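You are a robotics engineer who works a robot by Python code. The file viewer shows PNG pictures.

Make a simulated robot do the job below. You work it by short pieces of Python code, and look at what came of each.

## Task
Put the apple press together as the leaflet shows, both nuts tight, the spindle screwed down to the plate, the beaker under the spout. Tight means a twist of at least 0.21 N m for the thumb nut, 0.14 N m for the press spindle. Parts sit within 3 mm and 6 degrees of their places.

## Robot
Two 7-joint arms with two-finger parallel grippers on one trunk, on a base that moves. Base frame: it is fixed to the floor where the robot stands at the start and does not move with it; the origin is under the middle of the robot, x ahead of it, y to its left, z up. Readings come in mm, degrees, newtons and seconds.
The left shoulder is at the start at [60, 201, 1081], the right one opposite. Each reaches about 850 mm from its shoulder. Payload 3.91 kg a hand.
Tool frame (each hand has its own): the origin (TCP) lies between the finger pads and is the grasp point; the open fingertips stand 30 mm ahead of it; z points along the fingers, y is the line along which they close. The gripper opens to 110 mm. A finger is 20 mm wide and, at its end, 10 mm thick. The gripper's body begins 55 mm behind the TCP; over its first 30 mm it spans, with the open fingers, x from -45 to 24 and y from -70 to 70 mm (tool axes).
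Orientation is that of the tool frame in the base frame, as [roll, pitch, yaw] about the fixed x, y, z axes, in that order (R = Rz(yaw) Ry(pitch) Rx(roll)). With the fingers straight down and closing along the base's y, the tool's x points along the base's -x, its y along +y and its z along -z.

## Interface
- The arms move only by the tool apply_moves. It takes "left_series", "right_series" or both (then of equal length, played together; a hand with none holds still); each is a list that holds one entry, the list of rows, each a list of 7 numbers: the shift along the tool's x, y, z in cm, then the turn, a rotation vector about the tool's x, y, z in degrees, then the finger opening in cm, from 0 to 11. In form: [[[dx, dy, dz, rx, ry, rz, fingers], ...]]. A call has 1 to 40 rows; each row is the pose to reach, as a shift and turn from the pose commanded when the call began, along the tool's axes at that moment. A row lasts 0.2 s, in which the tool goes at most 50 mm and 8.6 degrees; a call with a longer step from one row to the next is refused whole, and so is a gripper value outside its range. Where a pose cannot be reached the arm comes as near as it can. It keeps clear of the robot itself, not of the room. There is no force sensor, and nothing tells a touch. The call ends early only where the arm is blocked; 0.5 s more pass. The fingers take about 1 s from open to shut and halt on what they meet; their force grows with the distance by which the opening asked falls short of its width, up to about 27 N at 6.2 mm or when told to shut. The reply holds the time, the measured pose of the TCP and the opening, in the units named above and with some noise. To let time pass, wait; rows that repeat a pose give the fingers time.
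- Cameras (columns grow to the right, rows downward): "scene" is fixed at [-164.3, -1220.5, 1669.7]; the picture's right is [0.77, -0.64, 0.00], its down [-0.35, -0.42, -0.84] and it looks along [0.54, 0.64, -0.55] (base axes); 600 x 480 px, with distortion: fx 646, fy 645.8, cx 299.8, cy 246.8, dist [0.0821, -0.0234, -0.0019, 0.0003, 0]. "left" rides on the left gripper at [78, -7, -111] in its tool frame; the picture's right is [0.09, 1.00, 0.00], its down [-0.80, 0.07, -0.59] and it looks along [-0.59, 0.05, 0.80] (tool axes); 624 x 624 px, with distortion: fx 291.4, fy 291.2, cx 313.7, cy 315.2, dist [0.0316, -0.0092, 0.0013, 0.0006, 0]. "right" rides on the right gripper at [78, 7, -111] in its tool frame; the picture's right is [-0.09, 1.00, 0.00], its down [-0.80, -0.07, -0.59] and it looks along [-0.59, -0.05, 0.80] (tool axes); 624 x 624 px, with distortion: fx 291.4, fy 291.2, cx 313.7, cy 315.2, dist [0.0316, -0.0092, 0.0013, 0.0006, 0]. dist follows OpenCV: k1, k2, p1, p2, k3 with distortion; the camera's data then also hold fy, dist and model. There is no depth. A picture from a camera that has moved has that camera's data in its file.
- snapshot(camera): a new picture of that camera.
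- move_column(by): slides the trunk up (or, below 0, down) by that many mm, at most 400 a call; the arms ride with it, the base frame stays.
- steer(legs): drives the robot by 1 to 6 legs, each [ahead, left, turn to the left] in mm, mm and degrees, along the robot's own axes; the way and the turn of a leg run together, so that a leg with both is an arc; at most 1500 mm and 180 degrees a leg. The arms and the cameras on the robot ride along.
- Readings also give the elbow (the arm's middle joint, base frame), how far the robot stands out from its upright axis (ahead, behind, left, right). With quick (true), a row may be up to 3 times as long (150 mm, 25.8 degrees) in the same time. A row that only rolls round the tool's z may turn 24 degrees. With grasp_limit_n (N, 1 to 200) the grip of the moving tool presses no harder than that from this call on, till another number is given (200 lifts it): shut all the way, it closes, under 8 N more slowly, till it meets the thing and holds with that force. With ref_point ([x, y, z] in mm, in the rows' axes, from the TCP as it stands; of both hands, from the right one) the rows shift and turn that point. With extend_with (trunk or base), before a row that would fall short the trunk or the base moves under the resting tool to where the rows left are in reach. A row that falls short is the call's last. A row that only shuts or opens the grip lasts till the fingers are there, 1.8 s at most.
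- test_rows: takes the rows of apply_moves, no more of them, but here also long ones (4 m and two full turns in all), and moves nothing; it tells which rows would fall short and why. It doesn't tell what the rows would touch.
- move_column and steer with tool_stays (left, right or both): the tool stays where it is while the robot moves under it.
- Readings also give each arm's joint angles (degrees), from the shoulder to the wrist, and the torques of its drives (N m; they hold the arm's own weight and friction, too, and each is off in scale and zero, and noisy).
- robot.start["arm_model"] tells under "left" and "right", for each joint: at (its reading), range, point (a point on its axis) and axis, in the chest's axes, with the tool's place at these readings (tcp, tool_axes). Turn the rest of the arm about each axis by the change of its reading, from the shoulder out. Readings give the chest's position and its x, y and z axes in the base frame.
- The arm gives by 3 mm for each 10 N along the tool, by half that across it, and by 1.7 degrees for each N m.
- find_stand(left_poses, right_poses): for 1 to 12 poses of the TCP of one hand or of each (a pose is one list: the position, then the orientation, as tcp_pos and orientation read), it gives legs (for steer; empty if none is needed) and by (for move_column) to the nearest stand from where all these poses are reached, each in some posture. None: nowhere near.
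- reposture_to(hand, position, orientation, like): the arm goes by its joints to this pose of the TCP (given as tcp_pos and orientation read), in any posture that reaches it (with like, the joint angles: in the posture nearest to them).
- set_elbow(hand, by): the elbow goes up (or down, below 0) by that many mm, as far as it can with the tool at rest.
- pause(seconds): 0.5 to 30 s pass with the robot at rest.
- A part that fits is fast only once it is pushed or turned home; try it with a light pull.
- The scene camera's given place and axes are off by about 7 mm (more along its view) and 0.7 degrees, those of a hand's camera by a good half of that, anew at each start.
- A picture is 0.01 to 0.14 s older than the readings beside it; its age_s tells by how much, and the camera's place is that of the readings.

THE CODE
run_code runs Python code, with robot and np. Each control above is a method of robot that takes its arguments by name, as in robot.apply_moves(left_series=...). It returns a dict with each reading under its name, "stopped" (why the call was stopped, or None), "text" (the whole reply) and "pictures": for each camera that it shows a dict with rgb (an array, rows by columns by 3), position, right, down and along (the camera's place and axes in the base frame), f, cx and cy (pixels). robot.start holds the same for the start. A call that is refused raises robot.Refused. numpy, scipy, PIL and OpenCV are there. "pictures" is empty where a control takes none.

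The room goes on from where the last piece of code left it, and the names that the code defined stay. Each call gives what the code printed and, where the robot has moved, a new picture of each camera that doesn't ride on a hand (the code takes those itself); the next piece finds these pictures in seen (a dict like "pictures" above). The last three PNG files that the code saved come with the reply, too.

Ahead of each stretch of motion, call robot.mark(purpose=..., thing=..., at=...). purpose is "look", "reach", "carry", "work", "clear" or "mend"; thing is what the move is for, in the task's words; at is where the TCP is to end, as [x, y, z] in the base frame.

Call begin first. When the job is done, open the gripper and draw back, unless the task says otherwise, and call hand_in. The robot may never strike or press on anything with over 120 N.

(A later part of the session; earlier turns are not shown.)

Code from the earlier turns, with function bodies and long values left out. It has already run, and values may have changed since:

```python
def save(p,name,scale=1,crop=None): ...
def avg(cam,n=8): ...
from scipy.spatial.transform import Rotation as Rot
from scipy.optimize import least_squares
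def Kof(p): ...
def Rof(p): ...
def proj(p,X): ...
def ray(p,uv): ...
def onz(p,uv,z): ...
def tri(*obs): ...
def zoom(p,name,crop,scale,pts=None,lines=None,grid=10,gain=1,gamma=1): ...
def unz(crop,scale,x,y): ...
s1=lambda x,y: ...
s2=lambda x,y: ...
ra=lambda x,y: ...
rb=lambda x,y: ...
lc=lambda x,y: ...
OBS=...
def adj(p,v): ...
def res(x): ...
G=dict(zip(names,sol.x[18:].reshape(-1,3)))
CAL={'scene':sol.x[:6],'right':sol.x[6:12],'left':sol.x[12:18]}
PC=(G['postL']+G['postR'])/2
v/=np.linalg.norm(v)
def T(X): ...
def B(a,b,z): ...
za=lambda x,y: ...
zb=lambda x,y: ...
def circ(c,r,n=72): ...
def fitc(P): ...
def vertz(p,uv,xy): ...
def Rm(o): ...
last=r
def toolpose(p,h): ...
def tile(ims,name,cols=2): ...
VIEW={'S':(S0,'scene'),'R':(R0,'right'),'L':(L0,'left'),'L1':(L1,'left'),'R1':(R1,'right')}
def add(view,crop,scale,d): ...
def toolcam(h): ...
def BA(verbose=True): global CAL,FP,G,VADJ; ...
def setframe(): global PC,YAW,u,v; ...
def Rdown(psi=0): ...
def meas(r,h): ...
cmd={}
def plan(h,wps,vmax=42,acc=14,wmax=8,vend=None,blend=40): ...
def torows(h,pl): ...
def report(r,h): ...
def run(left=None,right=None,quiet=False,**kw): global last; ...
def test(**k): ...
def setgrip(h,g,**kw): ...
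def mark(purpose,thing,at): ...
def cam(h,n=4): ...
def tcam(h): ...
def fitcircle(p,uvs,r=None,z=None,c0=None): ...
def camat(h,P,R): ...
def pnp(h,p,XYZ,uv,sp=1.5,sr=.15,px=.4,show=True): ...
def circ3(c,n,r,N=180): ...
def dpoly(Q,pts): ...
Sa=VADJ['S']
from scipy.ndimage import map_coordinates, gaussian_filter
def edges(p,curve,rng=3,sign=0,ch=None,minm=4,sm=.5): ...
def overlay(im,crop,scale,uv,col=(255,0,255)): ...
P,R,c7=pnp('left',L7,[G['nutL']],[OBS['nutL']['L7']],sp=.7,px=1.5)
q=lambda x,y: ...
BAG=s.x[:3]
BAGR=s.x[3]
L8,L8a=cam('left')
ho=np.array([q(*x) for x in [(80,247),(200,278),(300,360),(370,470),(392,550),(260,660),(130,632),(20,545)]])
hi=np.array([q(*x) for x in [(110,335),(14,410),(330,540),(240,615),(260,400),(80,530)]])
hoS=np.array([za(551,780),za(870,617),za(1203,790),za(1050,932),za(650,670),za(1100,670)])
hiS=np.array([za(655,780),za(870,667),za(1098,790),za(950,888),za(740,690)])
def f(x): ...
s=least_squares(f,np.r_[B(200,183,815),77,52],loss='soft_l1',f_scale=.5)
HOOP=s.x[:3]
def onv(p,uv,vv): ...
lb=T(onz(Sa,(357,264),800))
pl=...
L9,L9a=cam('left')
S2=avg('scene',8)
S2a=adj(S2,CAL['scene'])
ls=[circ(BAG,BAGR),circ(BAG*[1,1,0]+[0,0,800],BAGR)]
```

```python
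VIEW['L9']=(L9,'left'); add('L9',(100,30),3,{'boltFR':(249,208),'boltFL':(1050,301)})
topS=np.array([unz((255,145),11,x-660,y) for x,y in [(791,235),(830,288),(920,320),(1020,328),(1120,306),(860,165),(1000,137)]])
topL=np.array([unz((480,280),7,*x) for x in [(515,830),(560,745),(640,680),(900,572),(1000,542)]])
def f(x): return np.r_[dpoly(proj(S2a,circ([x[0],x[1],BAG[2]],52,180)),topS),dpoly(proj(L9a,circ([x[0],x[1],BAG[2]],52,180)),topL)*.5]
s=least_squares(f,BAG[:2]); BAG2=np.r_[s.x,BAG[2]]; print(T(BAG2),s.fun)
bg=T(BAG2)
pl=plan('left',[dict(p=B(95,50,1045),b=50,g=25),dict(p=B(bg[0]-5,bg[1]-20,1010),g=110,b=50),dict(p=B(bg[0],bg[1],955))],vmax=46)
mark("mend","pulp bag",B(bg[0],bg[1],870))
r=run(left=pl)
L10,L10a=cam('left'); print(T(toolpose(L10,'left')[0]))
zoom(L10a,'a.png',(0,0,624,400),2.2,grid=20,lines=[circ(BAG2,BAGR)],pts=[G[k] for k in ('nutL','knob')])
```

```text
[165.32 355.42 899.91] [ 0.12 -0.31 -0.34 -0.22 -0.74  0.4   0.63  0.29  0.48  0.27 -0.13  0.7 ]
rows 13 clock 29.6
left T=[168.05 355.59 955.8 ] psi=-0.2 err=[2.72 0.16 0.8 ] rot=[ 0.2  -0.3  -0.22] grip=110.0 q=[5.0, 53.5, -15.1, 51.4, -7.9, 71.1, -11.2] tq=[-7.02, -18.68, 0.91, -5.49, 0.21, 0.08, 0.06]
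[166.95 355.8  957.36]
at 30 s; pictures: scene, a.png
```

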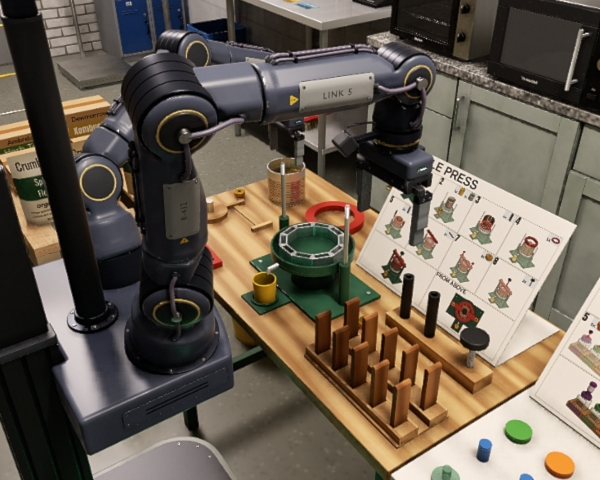

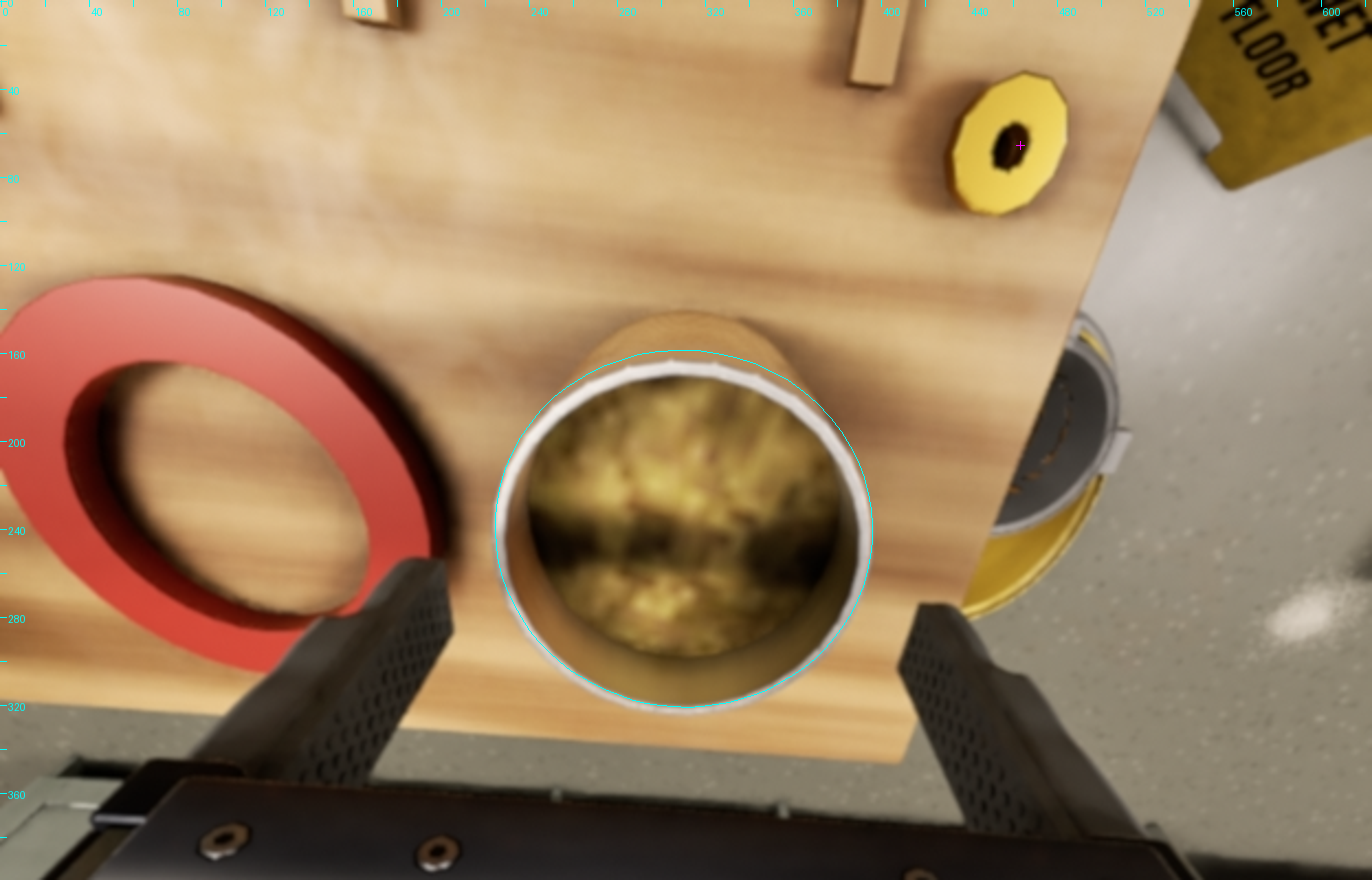

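```python
def tview(h,p): c=tcam(h); c['rgb']=p['rgb']; return c
def fitrim(c,c0,r0,fix='r',rng=(4,2),n=90,sel=None,**kw):
    x=np.r_[c0,r0].astype(float)
    for g in rng:
        cv=circ(x[:3],x[3],n)
        e=edges(c,cv,g,**kw)
        if sel is not None: e=e[sel(e)]
        free={'r':[0,1,2],'z':[0,1,3],'rz':[0,1],'':[0,1,2,3]}[fix]
        def f(y):
            xx=x.copy(); xx[free]=y; return dpoly(proj(c,circ(xx[:3],xx[3],240)),e)
        s=least_squares(f,x[free],loss='cauchy',f_scale=.4); x[free]=s.x
    return x,e,np.median(np.abs(s.fun))
x,e,m=fitrim(tview('left',L10),[0,-.5,56],51.2,rng=(2.5,1.5)); print(x,len(e),m); xb=x
x,e,m=fitrim(tview('left',L8),[-1,0,-1],51.2,rng=(3,2),sel=lambda e:e[:,1]<355); print(x,len(e),m)
c=tview('left',L8)
fl=[[(x_,s*51.5,z_) for x_,z_ in((10,-40),(10,28.6),(-10,28.6),(-10,-40))] for s in(1,-1)]
crop=(150,170,470,390); overlay(zoom(c,None,crop,4.5,gamma=.6,lines=fl+[circ(x[:3],x[3])],pts=[(0,51.5,0),(0,-51.5,0)]),crop,4.5,e).save('a.png')
```

```text
[-0.24 -0.53 56.34 51.2 ] 91 0.24227467852694043
[-1.39  0.2   0.44 51.2 ] 61 0.2818542214230337
at 30 s; pictures: a.png
```

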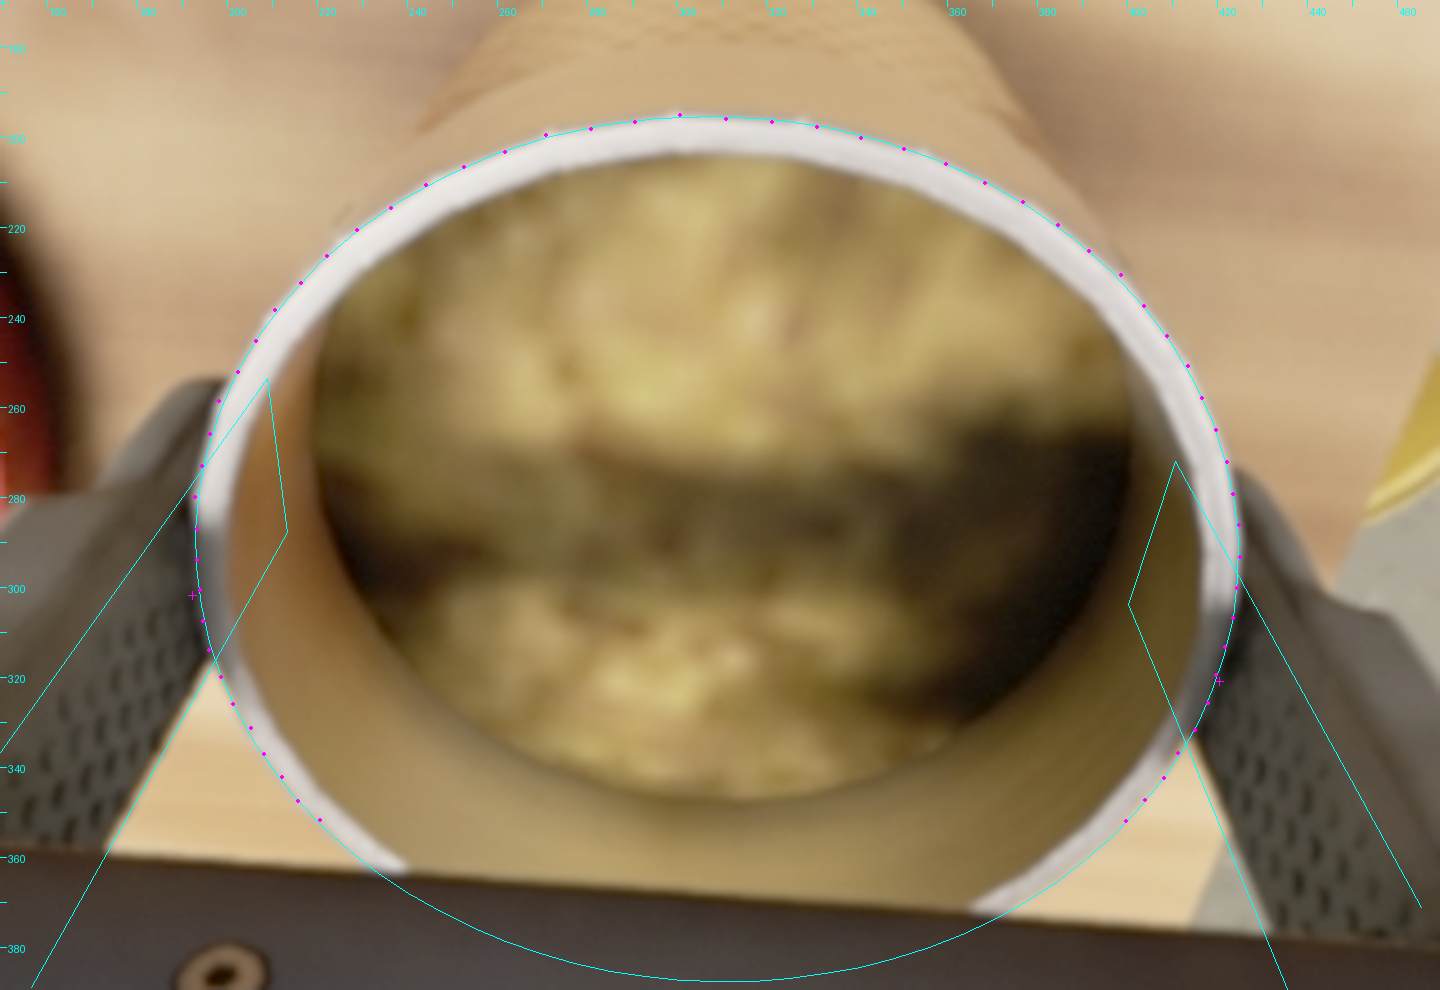

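```python
t=T(cmd['left'][0])
r=run(left=plan('left',[dict(p=B(t[0]+.4,t[1]-.5,874))],vmax=26))
r=setgrip('left',0)
La_,_=cam('left',2); x,e,m=fitrim(tview('left',La_),[-1,0,-25],51.2,rng=(5,2),sel=lambda e:e[:,1]<355); print(x,len(e),m)
r=run(left=plan('left',[dict(p=B(t[0]+.4,t[1]-.5,886))],vmax=5))
Lb_,_=cam('left',2); x2,e,m=fitrim(tview('left',Lb_),x[:3],51.2,rng=(8,3,2),sel=lambda e:e[:,1]<355); print(x2,len(e),m)
tile([zoom(La_,None,(130,100,500,400),2),zoom(Lb_,None,(130,100,500,400),2)],'a.png')
```

```text
rows 5 clock 31.1
left T=[167.66 353.63 874.3 ] psi=-0.2 err=[ 1.94 -1.29  0.3 ] rot=[ 0.1  -0.2  -0.22] grip=110.0 q=[7.5, 60.1, -14.7, 53.6, -7.7, 62.0, -11.0] tq=[-7.37, -19.98, 0.69, -4.6, 0.12, -0.07, 0.05]
rows 1 clock 32.3
left T=[168.9  354.27 874.2 ] psi=-0.2 err=[ 3.17 -0.65  0.2 ] rot=[ 0.1  -0.2  -0.22] grip=102.9 q=[7.6, 60.3, -14.6, 53.3, -7.7, 62.1, -11.0] tq=[-6.71, -19.94, 1.07, -4.77, 0.34, 0.38, -0.08]
[  0.06   0.2  -26.13  51.2 ] 47 0.28573804212712184
rows 3 clock 33.4
left T=[167.25 354.59 888.4 ] psi=-0.2 err=[ 1.53 -0.33  2.4 ] rot=[ 0.1  -0.1  -0.22] grip=102.9 q=[7.1, 58.7, -14.7, 53.8, -7.7, 63.3, -11.0] tq=[-7.89, -22.51, 0.6, -6.86, 0.12, 0.04, 0.01]
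[  0.07   0.19 -26.11  51.2 ] 47 0.25977201016664414
at 33 s; pictures: scene, a.png
```

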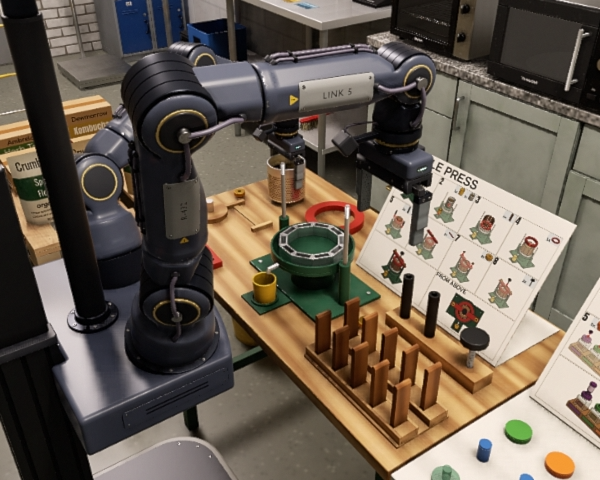

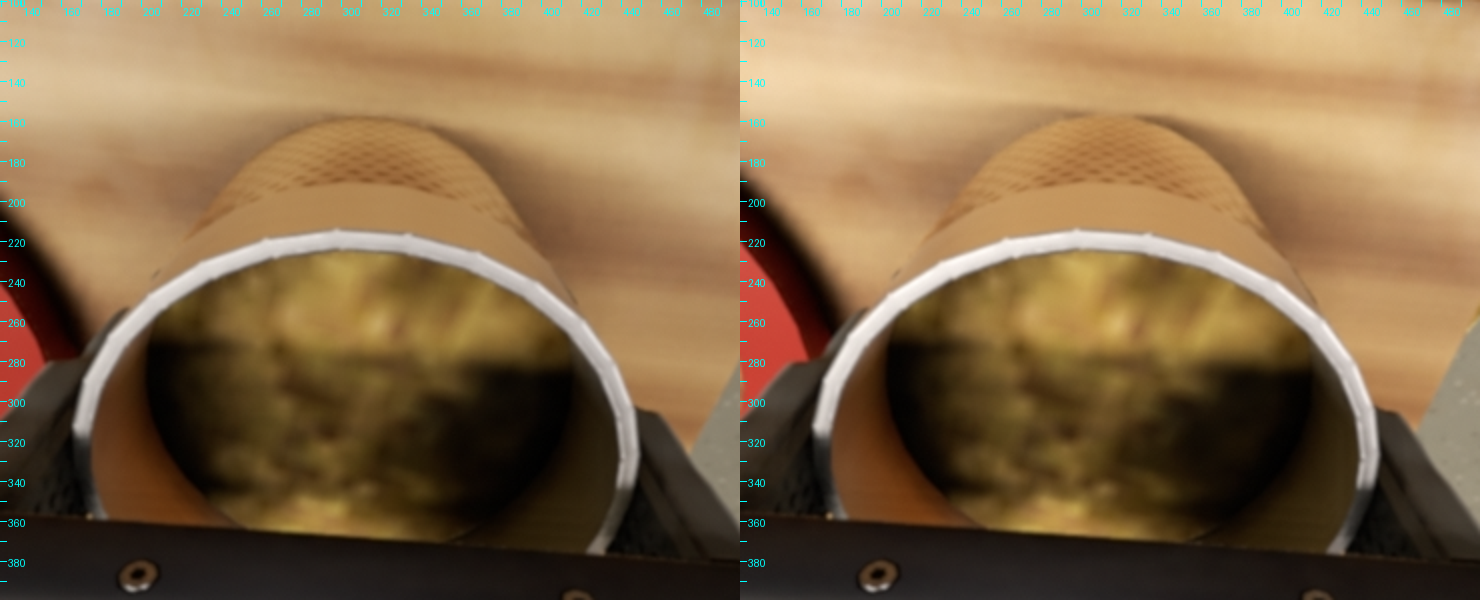

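```python
pl=plan('left',[dict(p=B(162,335,915),b=25),dict(p=B(145,175,1005),b=50),dict(p=B(98,35,1010),b=50),dict(p=B(-1,0.8,1002))],vmax=27,acc=6)
print(len(pl))
mark("carry","pulp bag",B(0,0,962))
r=run(left=pl)
L11,L11a=cam('left'); print(T(toolpose(L11,'left')[0]))
x2,e,m=fitrim(tview('left',L11),x[:3],51.2,rng=(8,3,2),sel=lambda e:e[:,1]<355); print(x2,len(e),m)
zoom(L11a,'a.png',(100,30,530,400),3,grid=20,pts=[G[k] for k in G if k[:4] in('slot','bolt','tabL','tabR')])
```

```text
21
rows 21 clock 38.5
left T=[  -0.38   -1.5  1002.7 ] psi=-0.2 err=[ 0.62 -2.3   0.7 ] rot=[ 0.1  -0.1  -0.22] grip=102.9 q=[-41.2, 42.7, -15.1, 88.9, -8.5, 59.6, 34.2] tq=[-6.0, -16.7, 1.14, -6.17, 0.11, -0.06, 0.05]
[  -1.06    0.36 1002.66]
[  0.08   0.18 -26.19  51.2 ] 46 0.28798883620697024
at 39 s; pictures: scene, a.png
```

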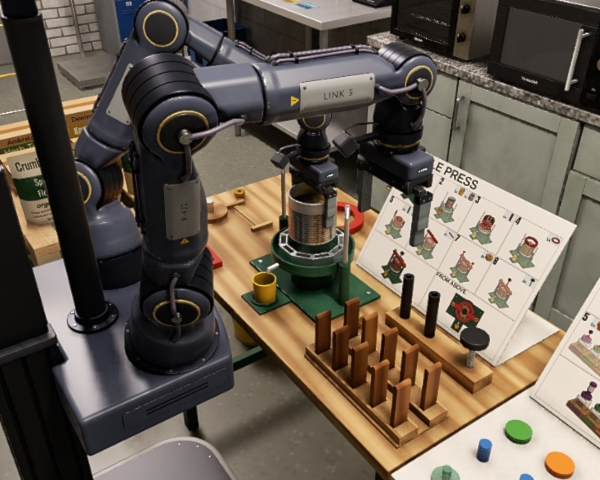

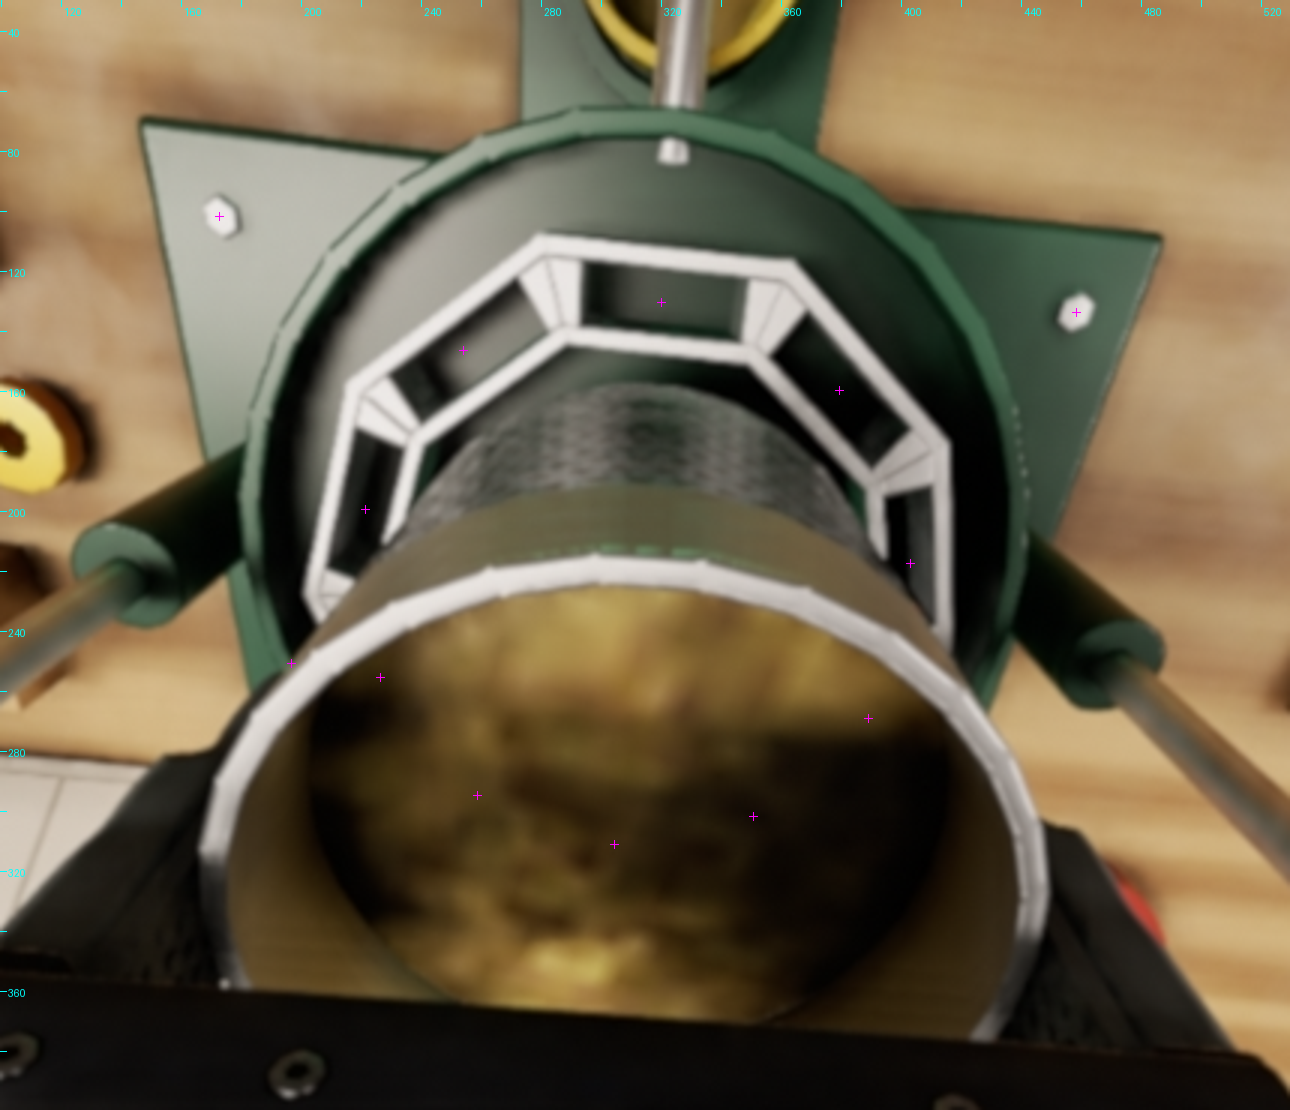

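```python
RING=dict(a=[55.5,59,69,72.5],w=15.7)
def ringpts(C,yaw,a,w,ns=5):
    """sample points, tangents and the direction toward the bright side"""
    P=[];Nn=[];Tg=[];idx=[]
    for i in range(10):
        ph=np.radians(yaw+180+36*i); er=np.array([np.cos(ph),np.sin(ph),0]); et=np.array([-er[1],er[0],0])
        for k,(aa,sg,hl) in enumerate(((a[0],1,14),(a[1],-1,12),(a[2],1,12),(a[3],-1,19))):
            for t in np.linspace(-hl,hl,ns): P.append(C+aa*er+t*et); Nn.append(sg*er); Tg.append(et); idx.append((i,k))
        for sg in (1,-1):
            for t in (-2,0,2): P.append(C+((a[1]+a[2])/2+t)*er+sg*w*et); Nn.append(sg*et); Tg.append(er); idx.append((i,4))
    return np.array(P),np.array(Tg),np.array(Nn),np.array(idx)
def findedges(c,P,Tg,Nn,rng=2.5,bright=120,minm=12,white=True):
    Q=proj(c,P); D=proj(c,P+Tg*.5)-Q; D/=np.linalg.norm(D,axis=1,keepdims=True); n=np.c_[D[:,1],-D[:,0]]
    n*=np.sign(((proj(c,P+Nn*.5)-Q)*n).sum(1))[:,None]
    img=c['rgb'].astype(float); g=gaussian_filter(img.min(2) if white else img.mean(2),.4); ts=np.arange(-rng,rng+.01,.1)
    pts=Q[:,None]+ts[None,:,None]*n[:,None]; pr=map_coordinates(g,[pts[...,1],pts[...,0]],order=3,mode='nearest'); gr=np.gradient(pr,.1,axis=1)
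    k=gr.argmax(1); ar=np.arange(len(P)); E=pts[ar,k]
    b=map_coordinates(g,[(E+1.3*n)[:,1],(E+1.3*n)[:,0]],order=1,mode='nearest')
    ok=(k>0)&(k<len(ts)-1)&(gr[ar,k]>minm)&(b>bright)&(Q>3).all(1)&(Q[:,0]<g.shape[1]-4)&(Q[:,1]<g.shape[0]-4)
    return E,n,ok
def withrgb(c,p): c=dict(c); c['rgb']=p['rgb']; return c
BA(False); setframe()
x=np.r_[PC,YAW,RING['a'],RING['w']]
c9=withrgb(VADJ['L9'],L9)
for it in range(3):
    P_,Tg,Nn,idx=ringpts(x[:3],x[3],x[4:8],x[8]); E,n,ok=findedges(c9,P_,Tg,Nn,rng=2.5)
    def f(y):
        Pn=ringpts([y[0],y[1],PC[2]],y[3],y[4:8],y[8])[0]; return ((proj(c9,Pn)-E)*n).sum(1)[ok]
    s=least_squares(f,x,loss='cauchy',f_scale=.3); x=s.x; x[2]=PC[2]; print(T(x[:3]),x[3:],ok.sum(),np.median(np.abs(s.fun)))
RING=dict(a=list(x[4:8]),w=x[8])
crop=(190,90,420,320); overlay(zoom(c9,None,crop,5,pts=None),crop,5,E[ok]).save('a.png')
```

```text
[ 632.54 -337.57  910.23] -6.442548301035813
[  0.28  -0.22 910.23] [-6.39 55.21 58.91 69.28 72.98 15.73] 220 0.15012052627691355
[  0.28  -0.22 910.23] [-6.4  55.22 58.91 69.27 72.96 15.74] 220 0.15703461514451067
[  0.28  -0.22 910.23] [-6.4  55.21 58.91 69.28 72.99 15.74] 220 0.17055556492921262
at 39 s; pictures: a.png
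```

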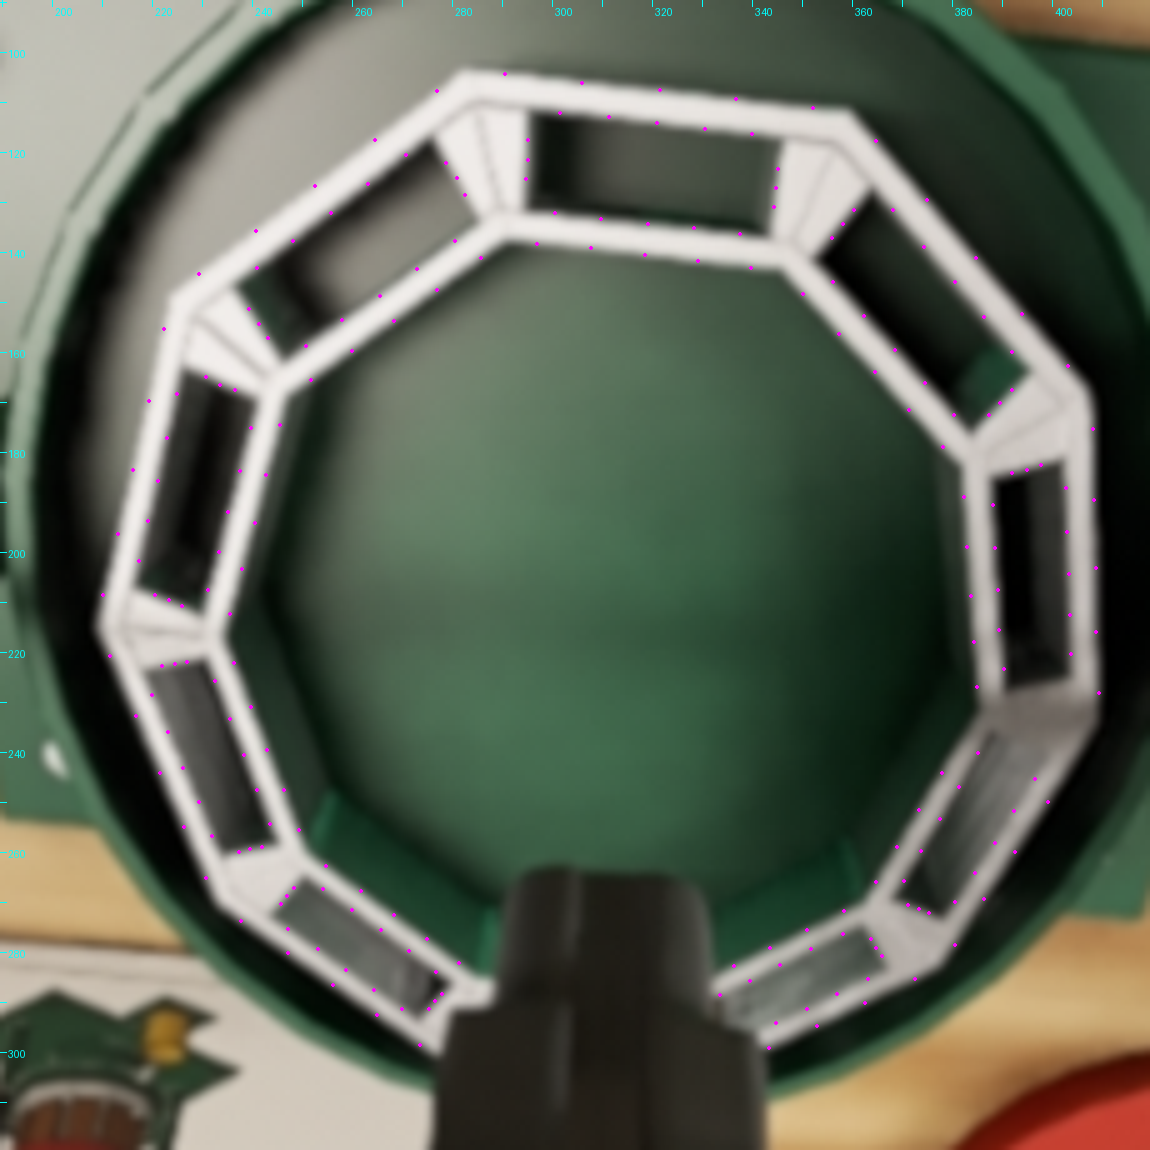

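```python
PC=np.r_[x[:2],PC[2]]; YAW=-6.4; u=np.array([np.cos(np.radians(YAW)),np.sin(np.radians(YAW)),0]); v=np.array([-u[1],u[0],0])
def prior(h,p):
    P0,R0_=toolpose(p,h); P1,R1_=meas(last,h); return (P0+P1+cmd[h][0])/3,Rot.from_matrix([R0_,R1_]).mean().as_matrix()
def ringpose(h,p,sp=2,sr=.12,rngs=(4,2.5,2),mask=None,show=True,pts=None):
    P0,R0_=prior(h,p); P_,Tg,Nn,idx=ringpts(PC,YAW,RING['a'],RING['w']); x=np.zeros(6)
    mk=lambda x:camat(h,P0+x[:3],Rot.from_rotvec(np.radians(x[3:])).as_matrix()@R0_)
    for g in rngs:
        c=withrgb(mk(x),p); E,n,ok=findedges(c,P_,Tg,Nn,rng=g)
        if mask is not None: ok&=mask(c,P_,idx,E)
        def f(y):
            c_=mk(y); r_=[((proj(c_,P_[ok])-E[ok])*n[ok]).sum(1)/.5,y[:3]/sp,y[3:]/sr]
            if pts: r_.append(((proj(c_,[a for a,b in pts])-np.array([b for a,b in pts]))/.3).ravel())
            return np.concatenate(r_)
        s=least_squares(f,x,loss='cauchy',f_scale=1.); x=s.x
    P=P0+x[:3]; R=Rot.from_rotvec(np.radians(x[3:])).as_matrix()@R0_; d=P-cmd[h][0]; e=np.degrees(Rot.from_matrix(R@cmd[h][1].T).as_rotvec())
    if show: print('ringpose',T(P),'minus cmd',np.array([d@u,d@v,d[2]]),'rot',np.array([e@u,e@v,e[2]]),'n',ok.sum(),'med',round(np.median(np.abs(s.fun[:ok.sum()]))*.5,2))
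    return P,R,withrgb(mk(x),p),E[ok]
P,R,c,E=ringpose('left',L11,mask=lambda c,P_,idx,E:np.isin(idx[:,0],[0,1,9,2,8])&(E[:,1]<200))
bb=P+R@np.array([0.08,.18,74]); print('bag bottom',T(bb))
t=T(cmd['left'][0]); tb=T(bb)
aim=(t[0]-tb[0],t[1]-tb[1]); print(aim)
if abs(tb[0])<3 and abs(tb[1])<3:
    r=run(left=plan('left',[dict(p=B(*aim,992),b=3,v=10),dict(p=B(*aim,966),v=10)]))
    L12,L12a=cam('left'); x2,e,m=fitrim(tview('left',L12),x2[:3],51.2,rng=(5,3,2),sel=lambda e:e[:,1]<355); print(x2,len(e),m)
    P,R,c,E=ringpose('left',L12,mask=lambda c,P_,idx,E:np.isin(idx[:,0],[0,1,9,2,8])&(E[:,1]<200))
    crop=(130,60,500,330); overlay(zoom(c,None,crop,3),crop,3,E).save('a.png')
```

```text
ringpose [  -1.5     0.23 1002.96] minus cmd [-0.36 -1.24  0.96] rot [ 0.15 -0.02 -0.15] n 98 med 0.2
bag bottom [ -1.55   0.6  928.97]
(np.float64(0.41570216510240154), np.float64(0.8675917142593672))
rows 4 clock 39.7
left T=[  2.02   0.86 965.6 ] psi=-0.2 err=[ 1.6  -0.01 -0.4 ] rot=[ 0.1  -0.1  -0.22] grip=102.9 q=[-39.8, 46.0, -15.0, 90.8, -8.6, 54.2, 34.1] tq=[-5.99, -17.6, 1.09, -5.42, 0.16, 0.02, 0.08]
[ -0.18   0.59 -27.47  51.2 ] 24 0.4860738398017767
ringpose [  0.33   0.99 966.49] minus cmd [-0.08  0.12  0.49] rot [ 0.1  -0.04 -0.11] n 87 med 0.39
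at 40 s; pictures: scene, a.png
```

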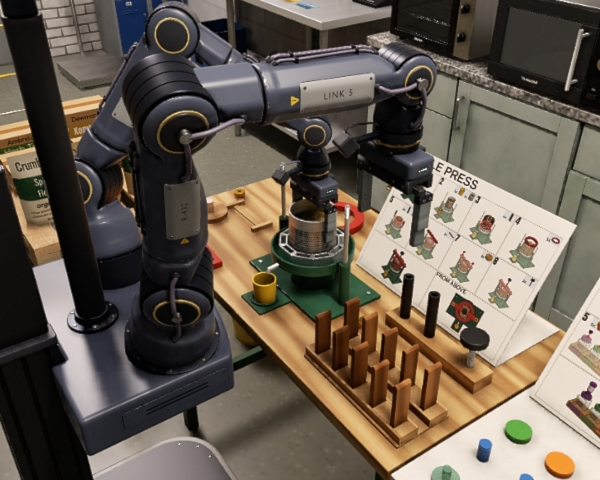

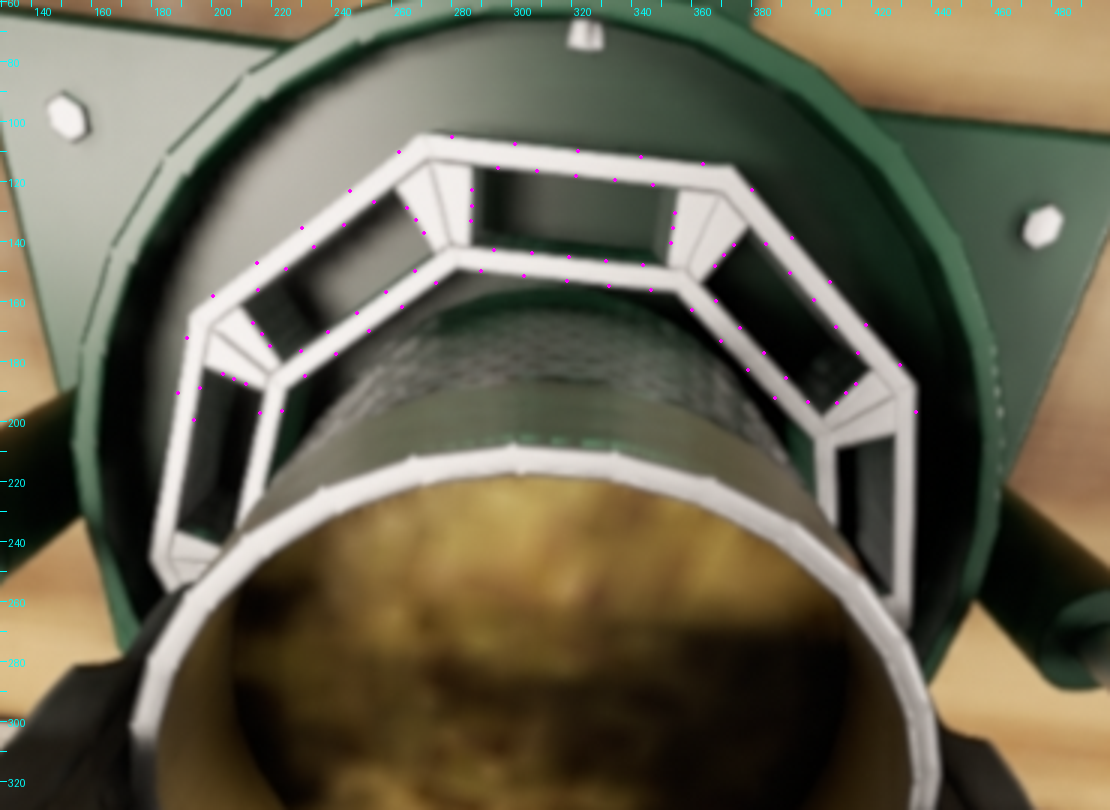

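```python
x3,e,m=fitrim(tview('left',L12),[0,0.2,-22],51.2,rng=(3,2),sel=lambda e:e[:,1]<355); print(x3,len(e),m, T(P+R@x3[:3]))
# floor height from the earlier clear view
zs=[]
for (x_,y_),i in (((315,838),3),((487,940),4)):
    pass
c9=withrgb(VADJ['L9'],L9)
def deca(a,z): return np.array([PC*[1,1,0]+[0,0,z]+a/np.cos(np.radians(18))*(np.cos(np.radians(18+36*i))*u+np.sin(np.radians(18+36*i))*v) for i in range(11)])
zoom(c9,'a.png',(220,180,400,310),7,lines=[deca(55.3,888)],gamma=.7)
crop=(130,160,500,400); overlay(zoom(tview('left',L12),None,crop,3,lines=[circ(x3[:3],x3[3])]),crop,3,e).save('b.png')
```

```text
[ -0.03   0.21 -19.85  51.2 ] 50 0.27097975163323607 [  0.35   1.16 986.34]
at 40 s; pictures: a.png, b.png
```

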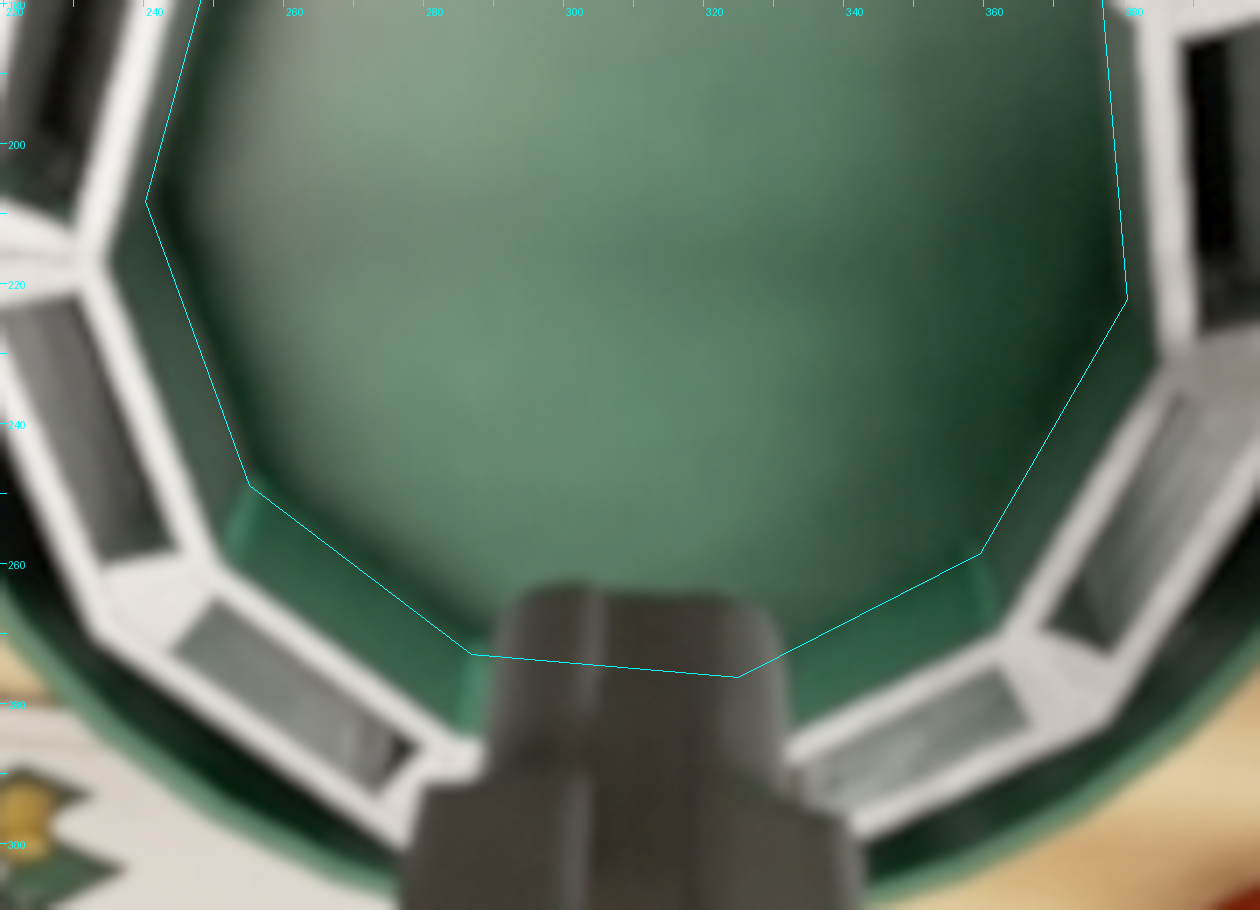

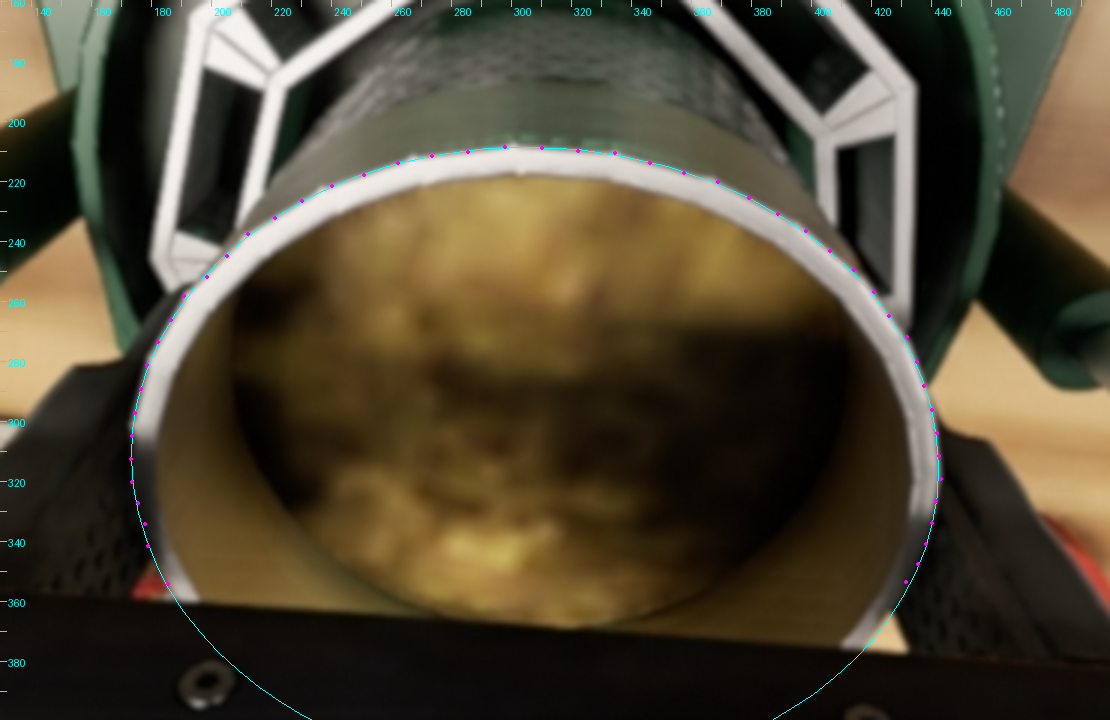

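```python
ST={k:T(G[k]) for k in G if k[0] in 'fb' and k[1].isdigit()}
for k in ST: print(k,ST[k])
t=T(cmd['left'][0]); Rl=cmd['left'][1]
mark("clear","pulp bag",B(0,0,1060))
r=run(left=[(B(t[0]-.3,t[1]-1.2,965),Rl,0),(B(t[0]-.3,t[1]-1.2,965),Rl,110)],quiet=True)
if r['left_grip_width']<109: r=setgrip('left',110)
report(r,'left')
L13,L13a=cam('left'); x3,e,m=fitrim(tview('left',L13),[0,0.2,-21],51.2,rng=(3,2),sel=lambda e:e[:,1]<355); print(x3)
pl=plan('left',[dict(p=B(0,0,1045),b=25,v=30),dict(p=B(5,60,1115),b=35),dict(p=B(40,200,1115),R=Rdown(-40),g=80,b=50),dict(p=B(100,320,1060),R=Rdown(-90),g=60)])
s=ST['b1']
pr=plan('right',[dict(p=B(s[0]-3,s[1]-8,1030),R=Rdown(0),g=32,b=50),dict(p=B(s[0],s[1],958),v=24)])
print(len(pl),len(pr))
for P,R,g in pl: print(T(P),round(g))
t=test(left=pl); t=test(right=pr)
```

```text
f2 [-134.39 -276.26  912.9 ]
f3 [-134.3  -329.49  912.84]
f4 [-134.54 -383.74  912.98]
f5 [-134.51 -438.72  912.98]
b4 [ -66.14 -383.73  912.83]
b5 [ -66.24 -438.08  912.89]
f1 [-134.79 -221.98  912.88]
b1 [ -66.48 -221.95  912.69]
b2 [ -66.59 -276.2   912.73]
b3 [ -66.17 -330.15  912.98]
left T=[  2.39  -2.42 966.2 ] psi=-0.2 err=[ 2.27 -2.09  1.2 ] rot=[ 0.1  -0.1  -0.22] grip=110.0 q=[-39.9, 46.3, -15.0, 90.4, -8.5, 54.3, 34.2] tq=[-4.37, -14.07, 0.62, -4.86, 0.18, 0.05, -0.01]
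[ -0.04   0.81 -18.61  51.2 ]
18 10
[  0.1   -0.28 978.2 ] 110
[   0.06   -0.17 1004.1 ] 110
[   0.12    1.16 1033.24] 110
[   1.21   14.54 1061.89] 110
[   3.41   40.62 1092.18] 110
[   7.14   65.44 1109.53] 109
[  12.62   90.42 1114.93] 103
[  19.41  117.65 1115.  ] 98
[  26.23  144.91 1115.  ] 92
[  33.43  171.84 1114.14] 86
[  41.7   197.   1110.51] 80
[  49.51  217.02 1105.37] 77
[  58.19  236.28 1098.29] 74
[  67.5   255.01 1089.79] 71
[  76.85  273.71 1081.22] 68
[  86.21  292.41 1072.65] 65
[  95.24  310.49 1064.36] 62
[ 100.  320. 1060.] 60
every row is in reach
every row is in reach
at 40 s; pictures: scene
```

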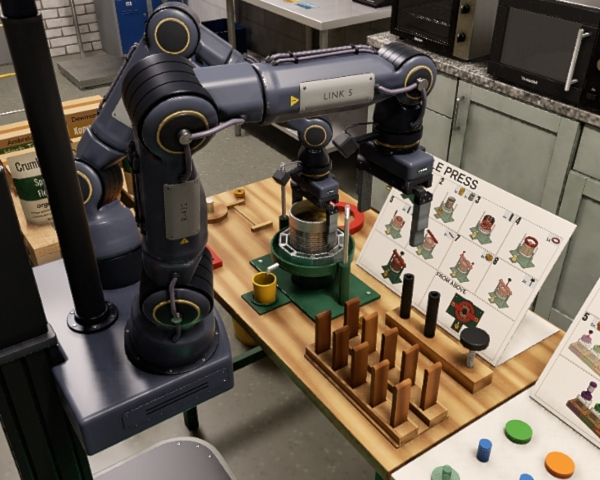

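```python
pl=plan('left',[dict(p=B(0,0,1060),b=25,v=32),dict(p=B(22,60,1122),b=35),dict(p=B(50,200,1118),R=Rdown(-40),g=80,b=50),dict(p=B(100,320,1060),R=Rdown(-90),g=60)])
mark("reach","stave",B(s[0],s[1],927))
pr=[(cmd['right'][0],cmd['right'][1],110.)]*(len(pl)-len(pr))+pr
r=run(left=pl,right=pr)
R2,R2a=cam('right'); print(T(toolpose(R2,'right')[0]))
L14,L14a=cam('left')
zoom(R2a,'a.png',(0,0,624,400),2.2,grid=20,pts=[G[k] for k in list(ST)+['nutR','boltFR','tabR','sl1','sl2']])
zoom(L14a,'b.png',(0,0,624,400),2.2,grid=20,lines=[circ(HOOP,77)],pts=[G[k] for k in ['nutL','boltFL','knob','boss','bhR','bhL']])
```

```text
rows 18 clock 45.8
left T=[  99.68  318.83 1060.8 ] psi=-89.8 err=[-0.32 -1.17  0.8 ] rot=[ 0.1 -0.1  0.2] grip=60.0 q=[1.6, 34.4, -5.4, 68.0, -17.5, 76.0, -91.5] tq=[-5.7, -15.17, 1.77, -5.12, 0.15, -0.04, 0.02]
right T=[ -66.   -222.62  957.1 ] psi=-0.3 err=[ 0.48 -0.67 -0.9 ] rot=[-0.1  0.3 -0.3] grip=31.8 q=[15.2, 21.7, 18.8, 116.5, -36.3, 50.1, 27.8] tq=[-3.83, -15.51, 2.82, -3.68, 0.07, 0.18, -0.04]
[ -66.86 -222.01  958.66]
at 46 s; pictures: scene, a.png, b.png
```

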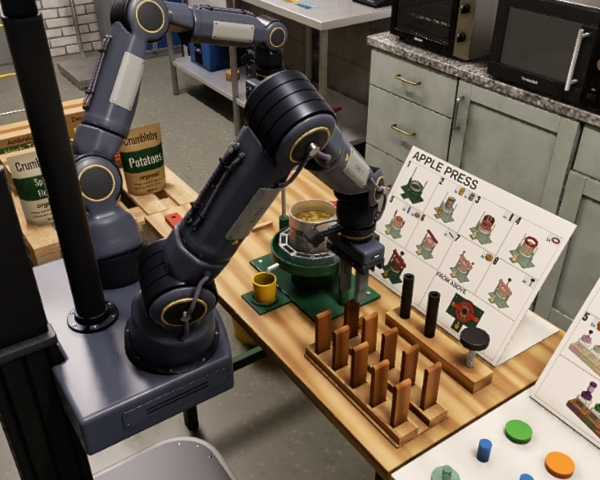

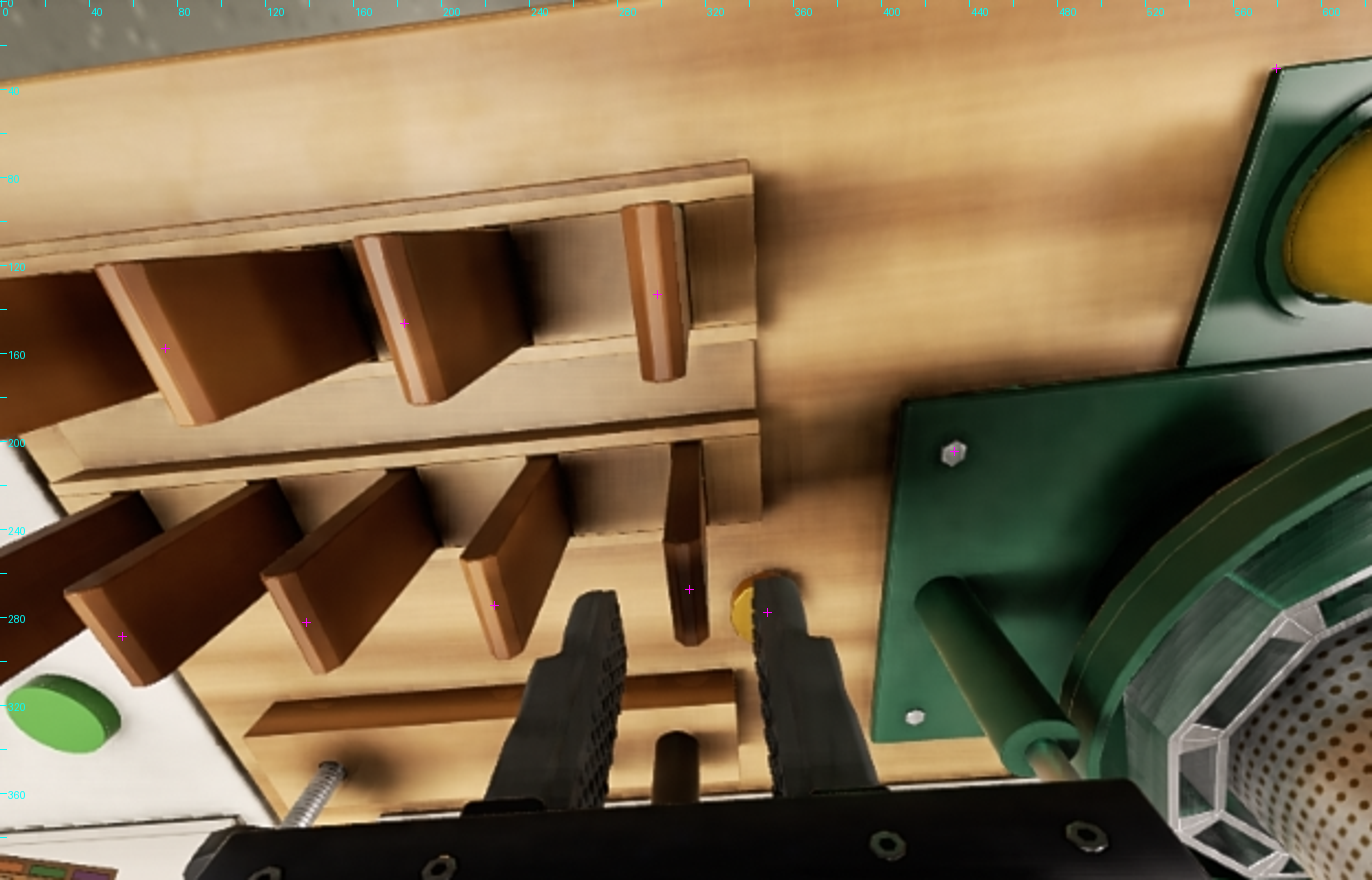

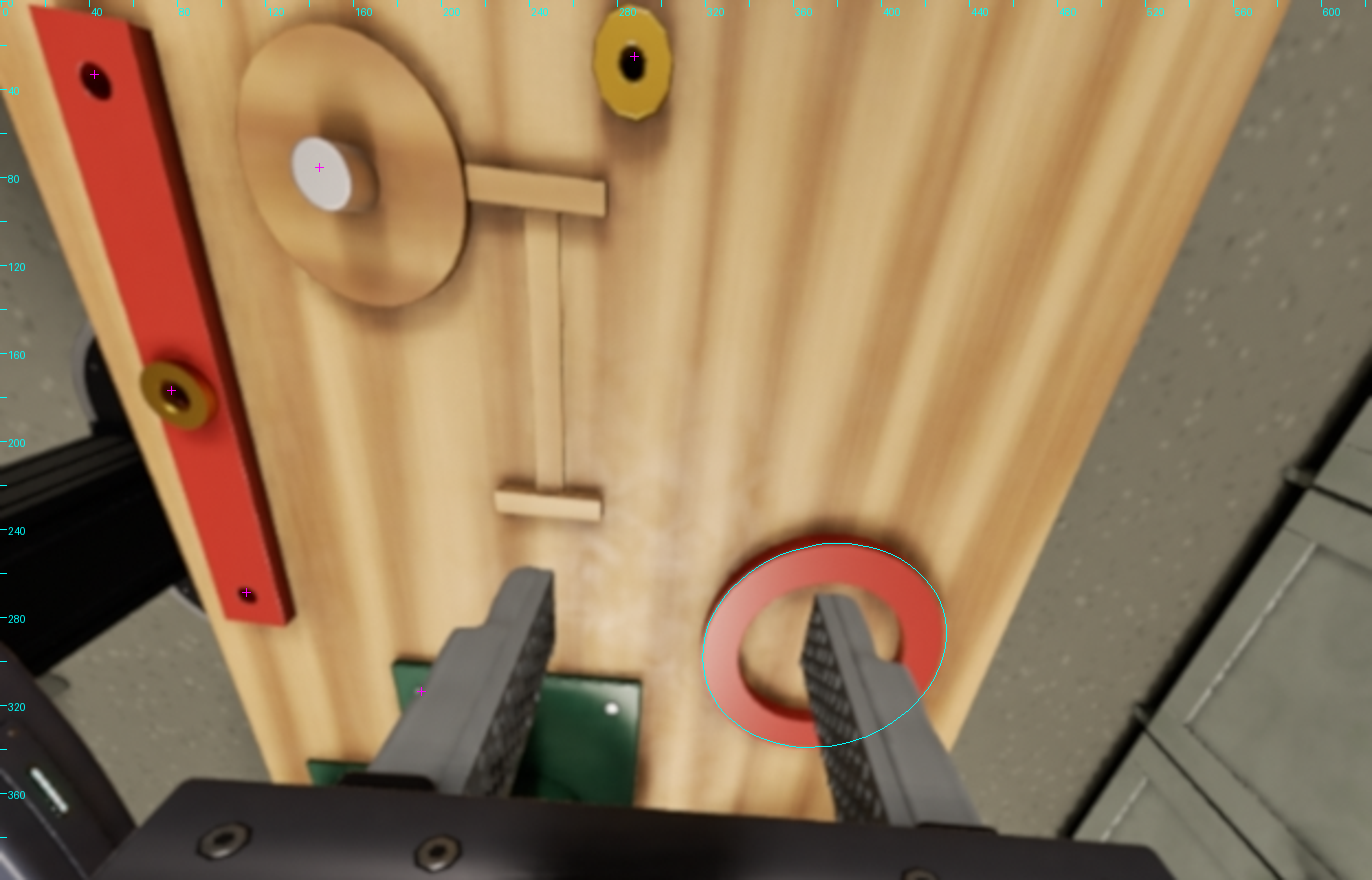

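```python
zoom(R2a,'a.png',(140,70,380,320),5,gamma=.7)
VIEW['L14']=(L14,'left'); add('L14',(0,0),2.2,{'bhL':(96,81),'boss':(176,396),'bhR':(247,595),'knob':(321,174),'nutL':(632,63),'boltBL':(612,709)})
add('L1',(180,80),5,{'boltBL':(907,975)})
VIEW['L10']=(L10,'left'); add('L10',(0,0),2.2,{'nutL':(1010.5,146)})
def slotC(i): a=np.radians(180+36*i); return B(64.1*np.cos(a),64.1*np.sin(a),PC[2])
for i in range(10):
    if i!=5: OBS['slot%d'%i]['L9']=tuple(proj(VADJ['L9'],slotC(i))[0])
```

```text
at 46 s; pictures: a.png
```

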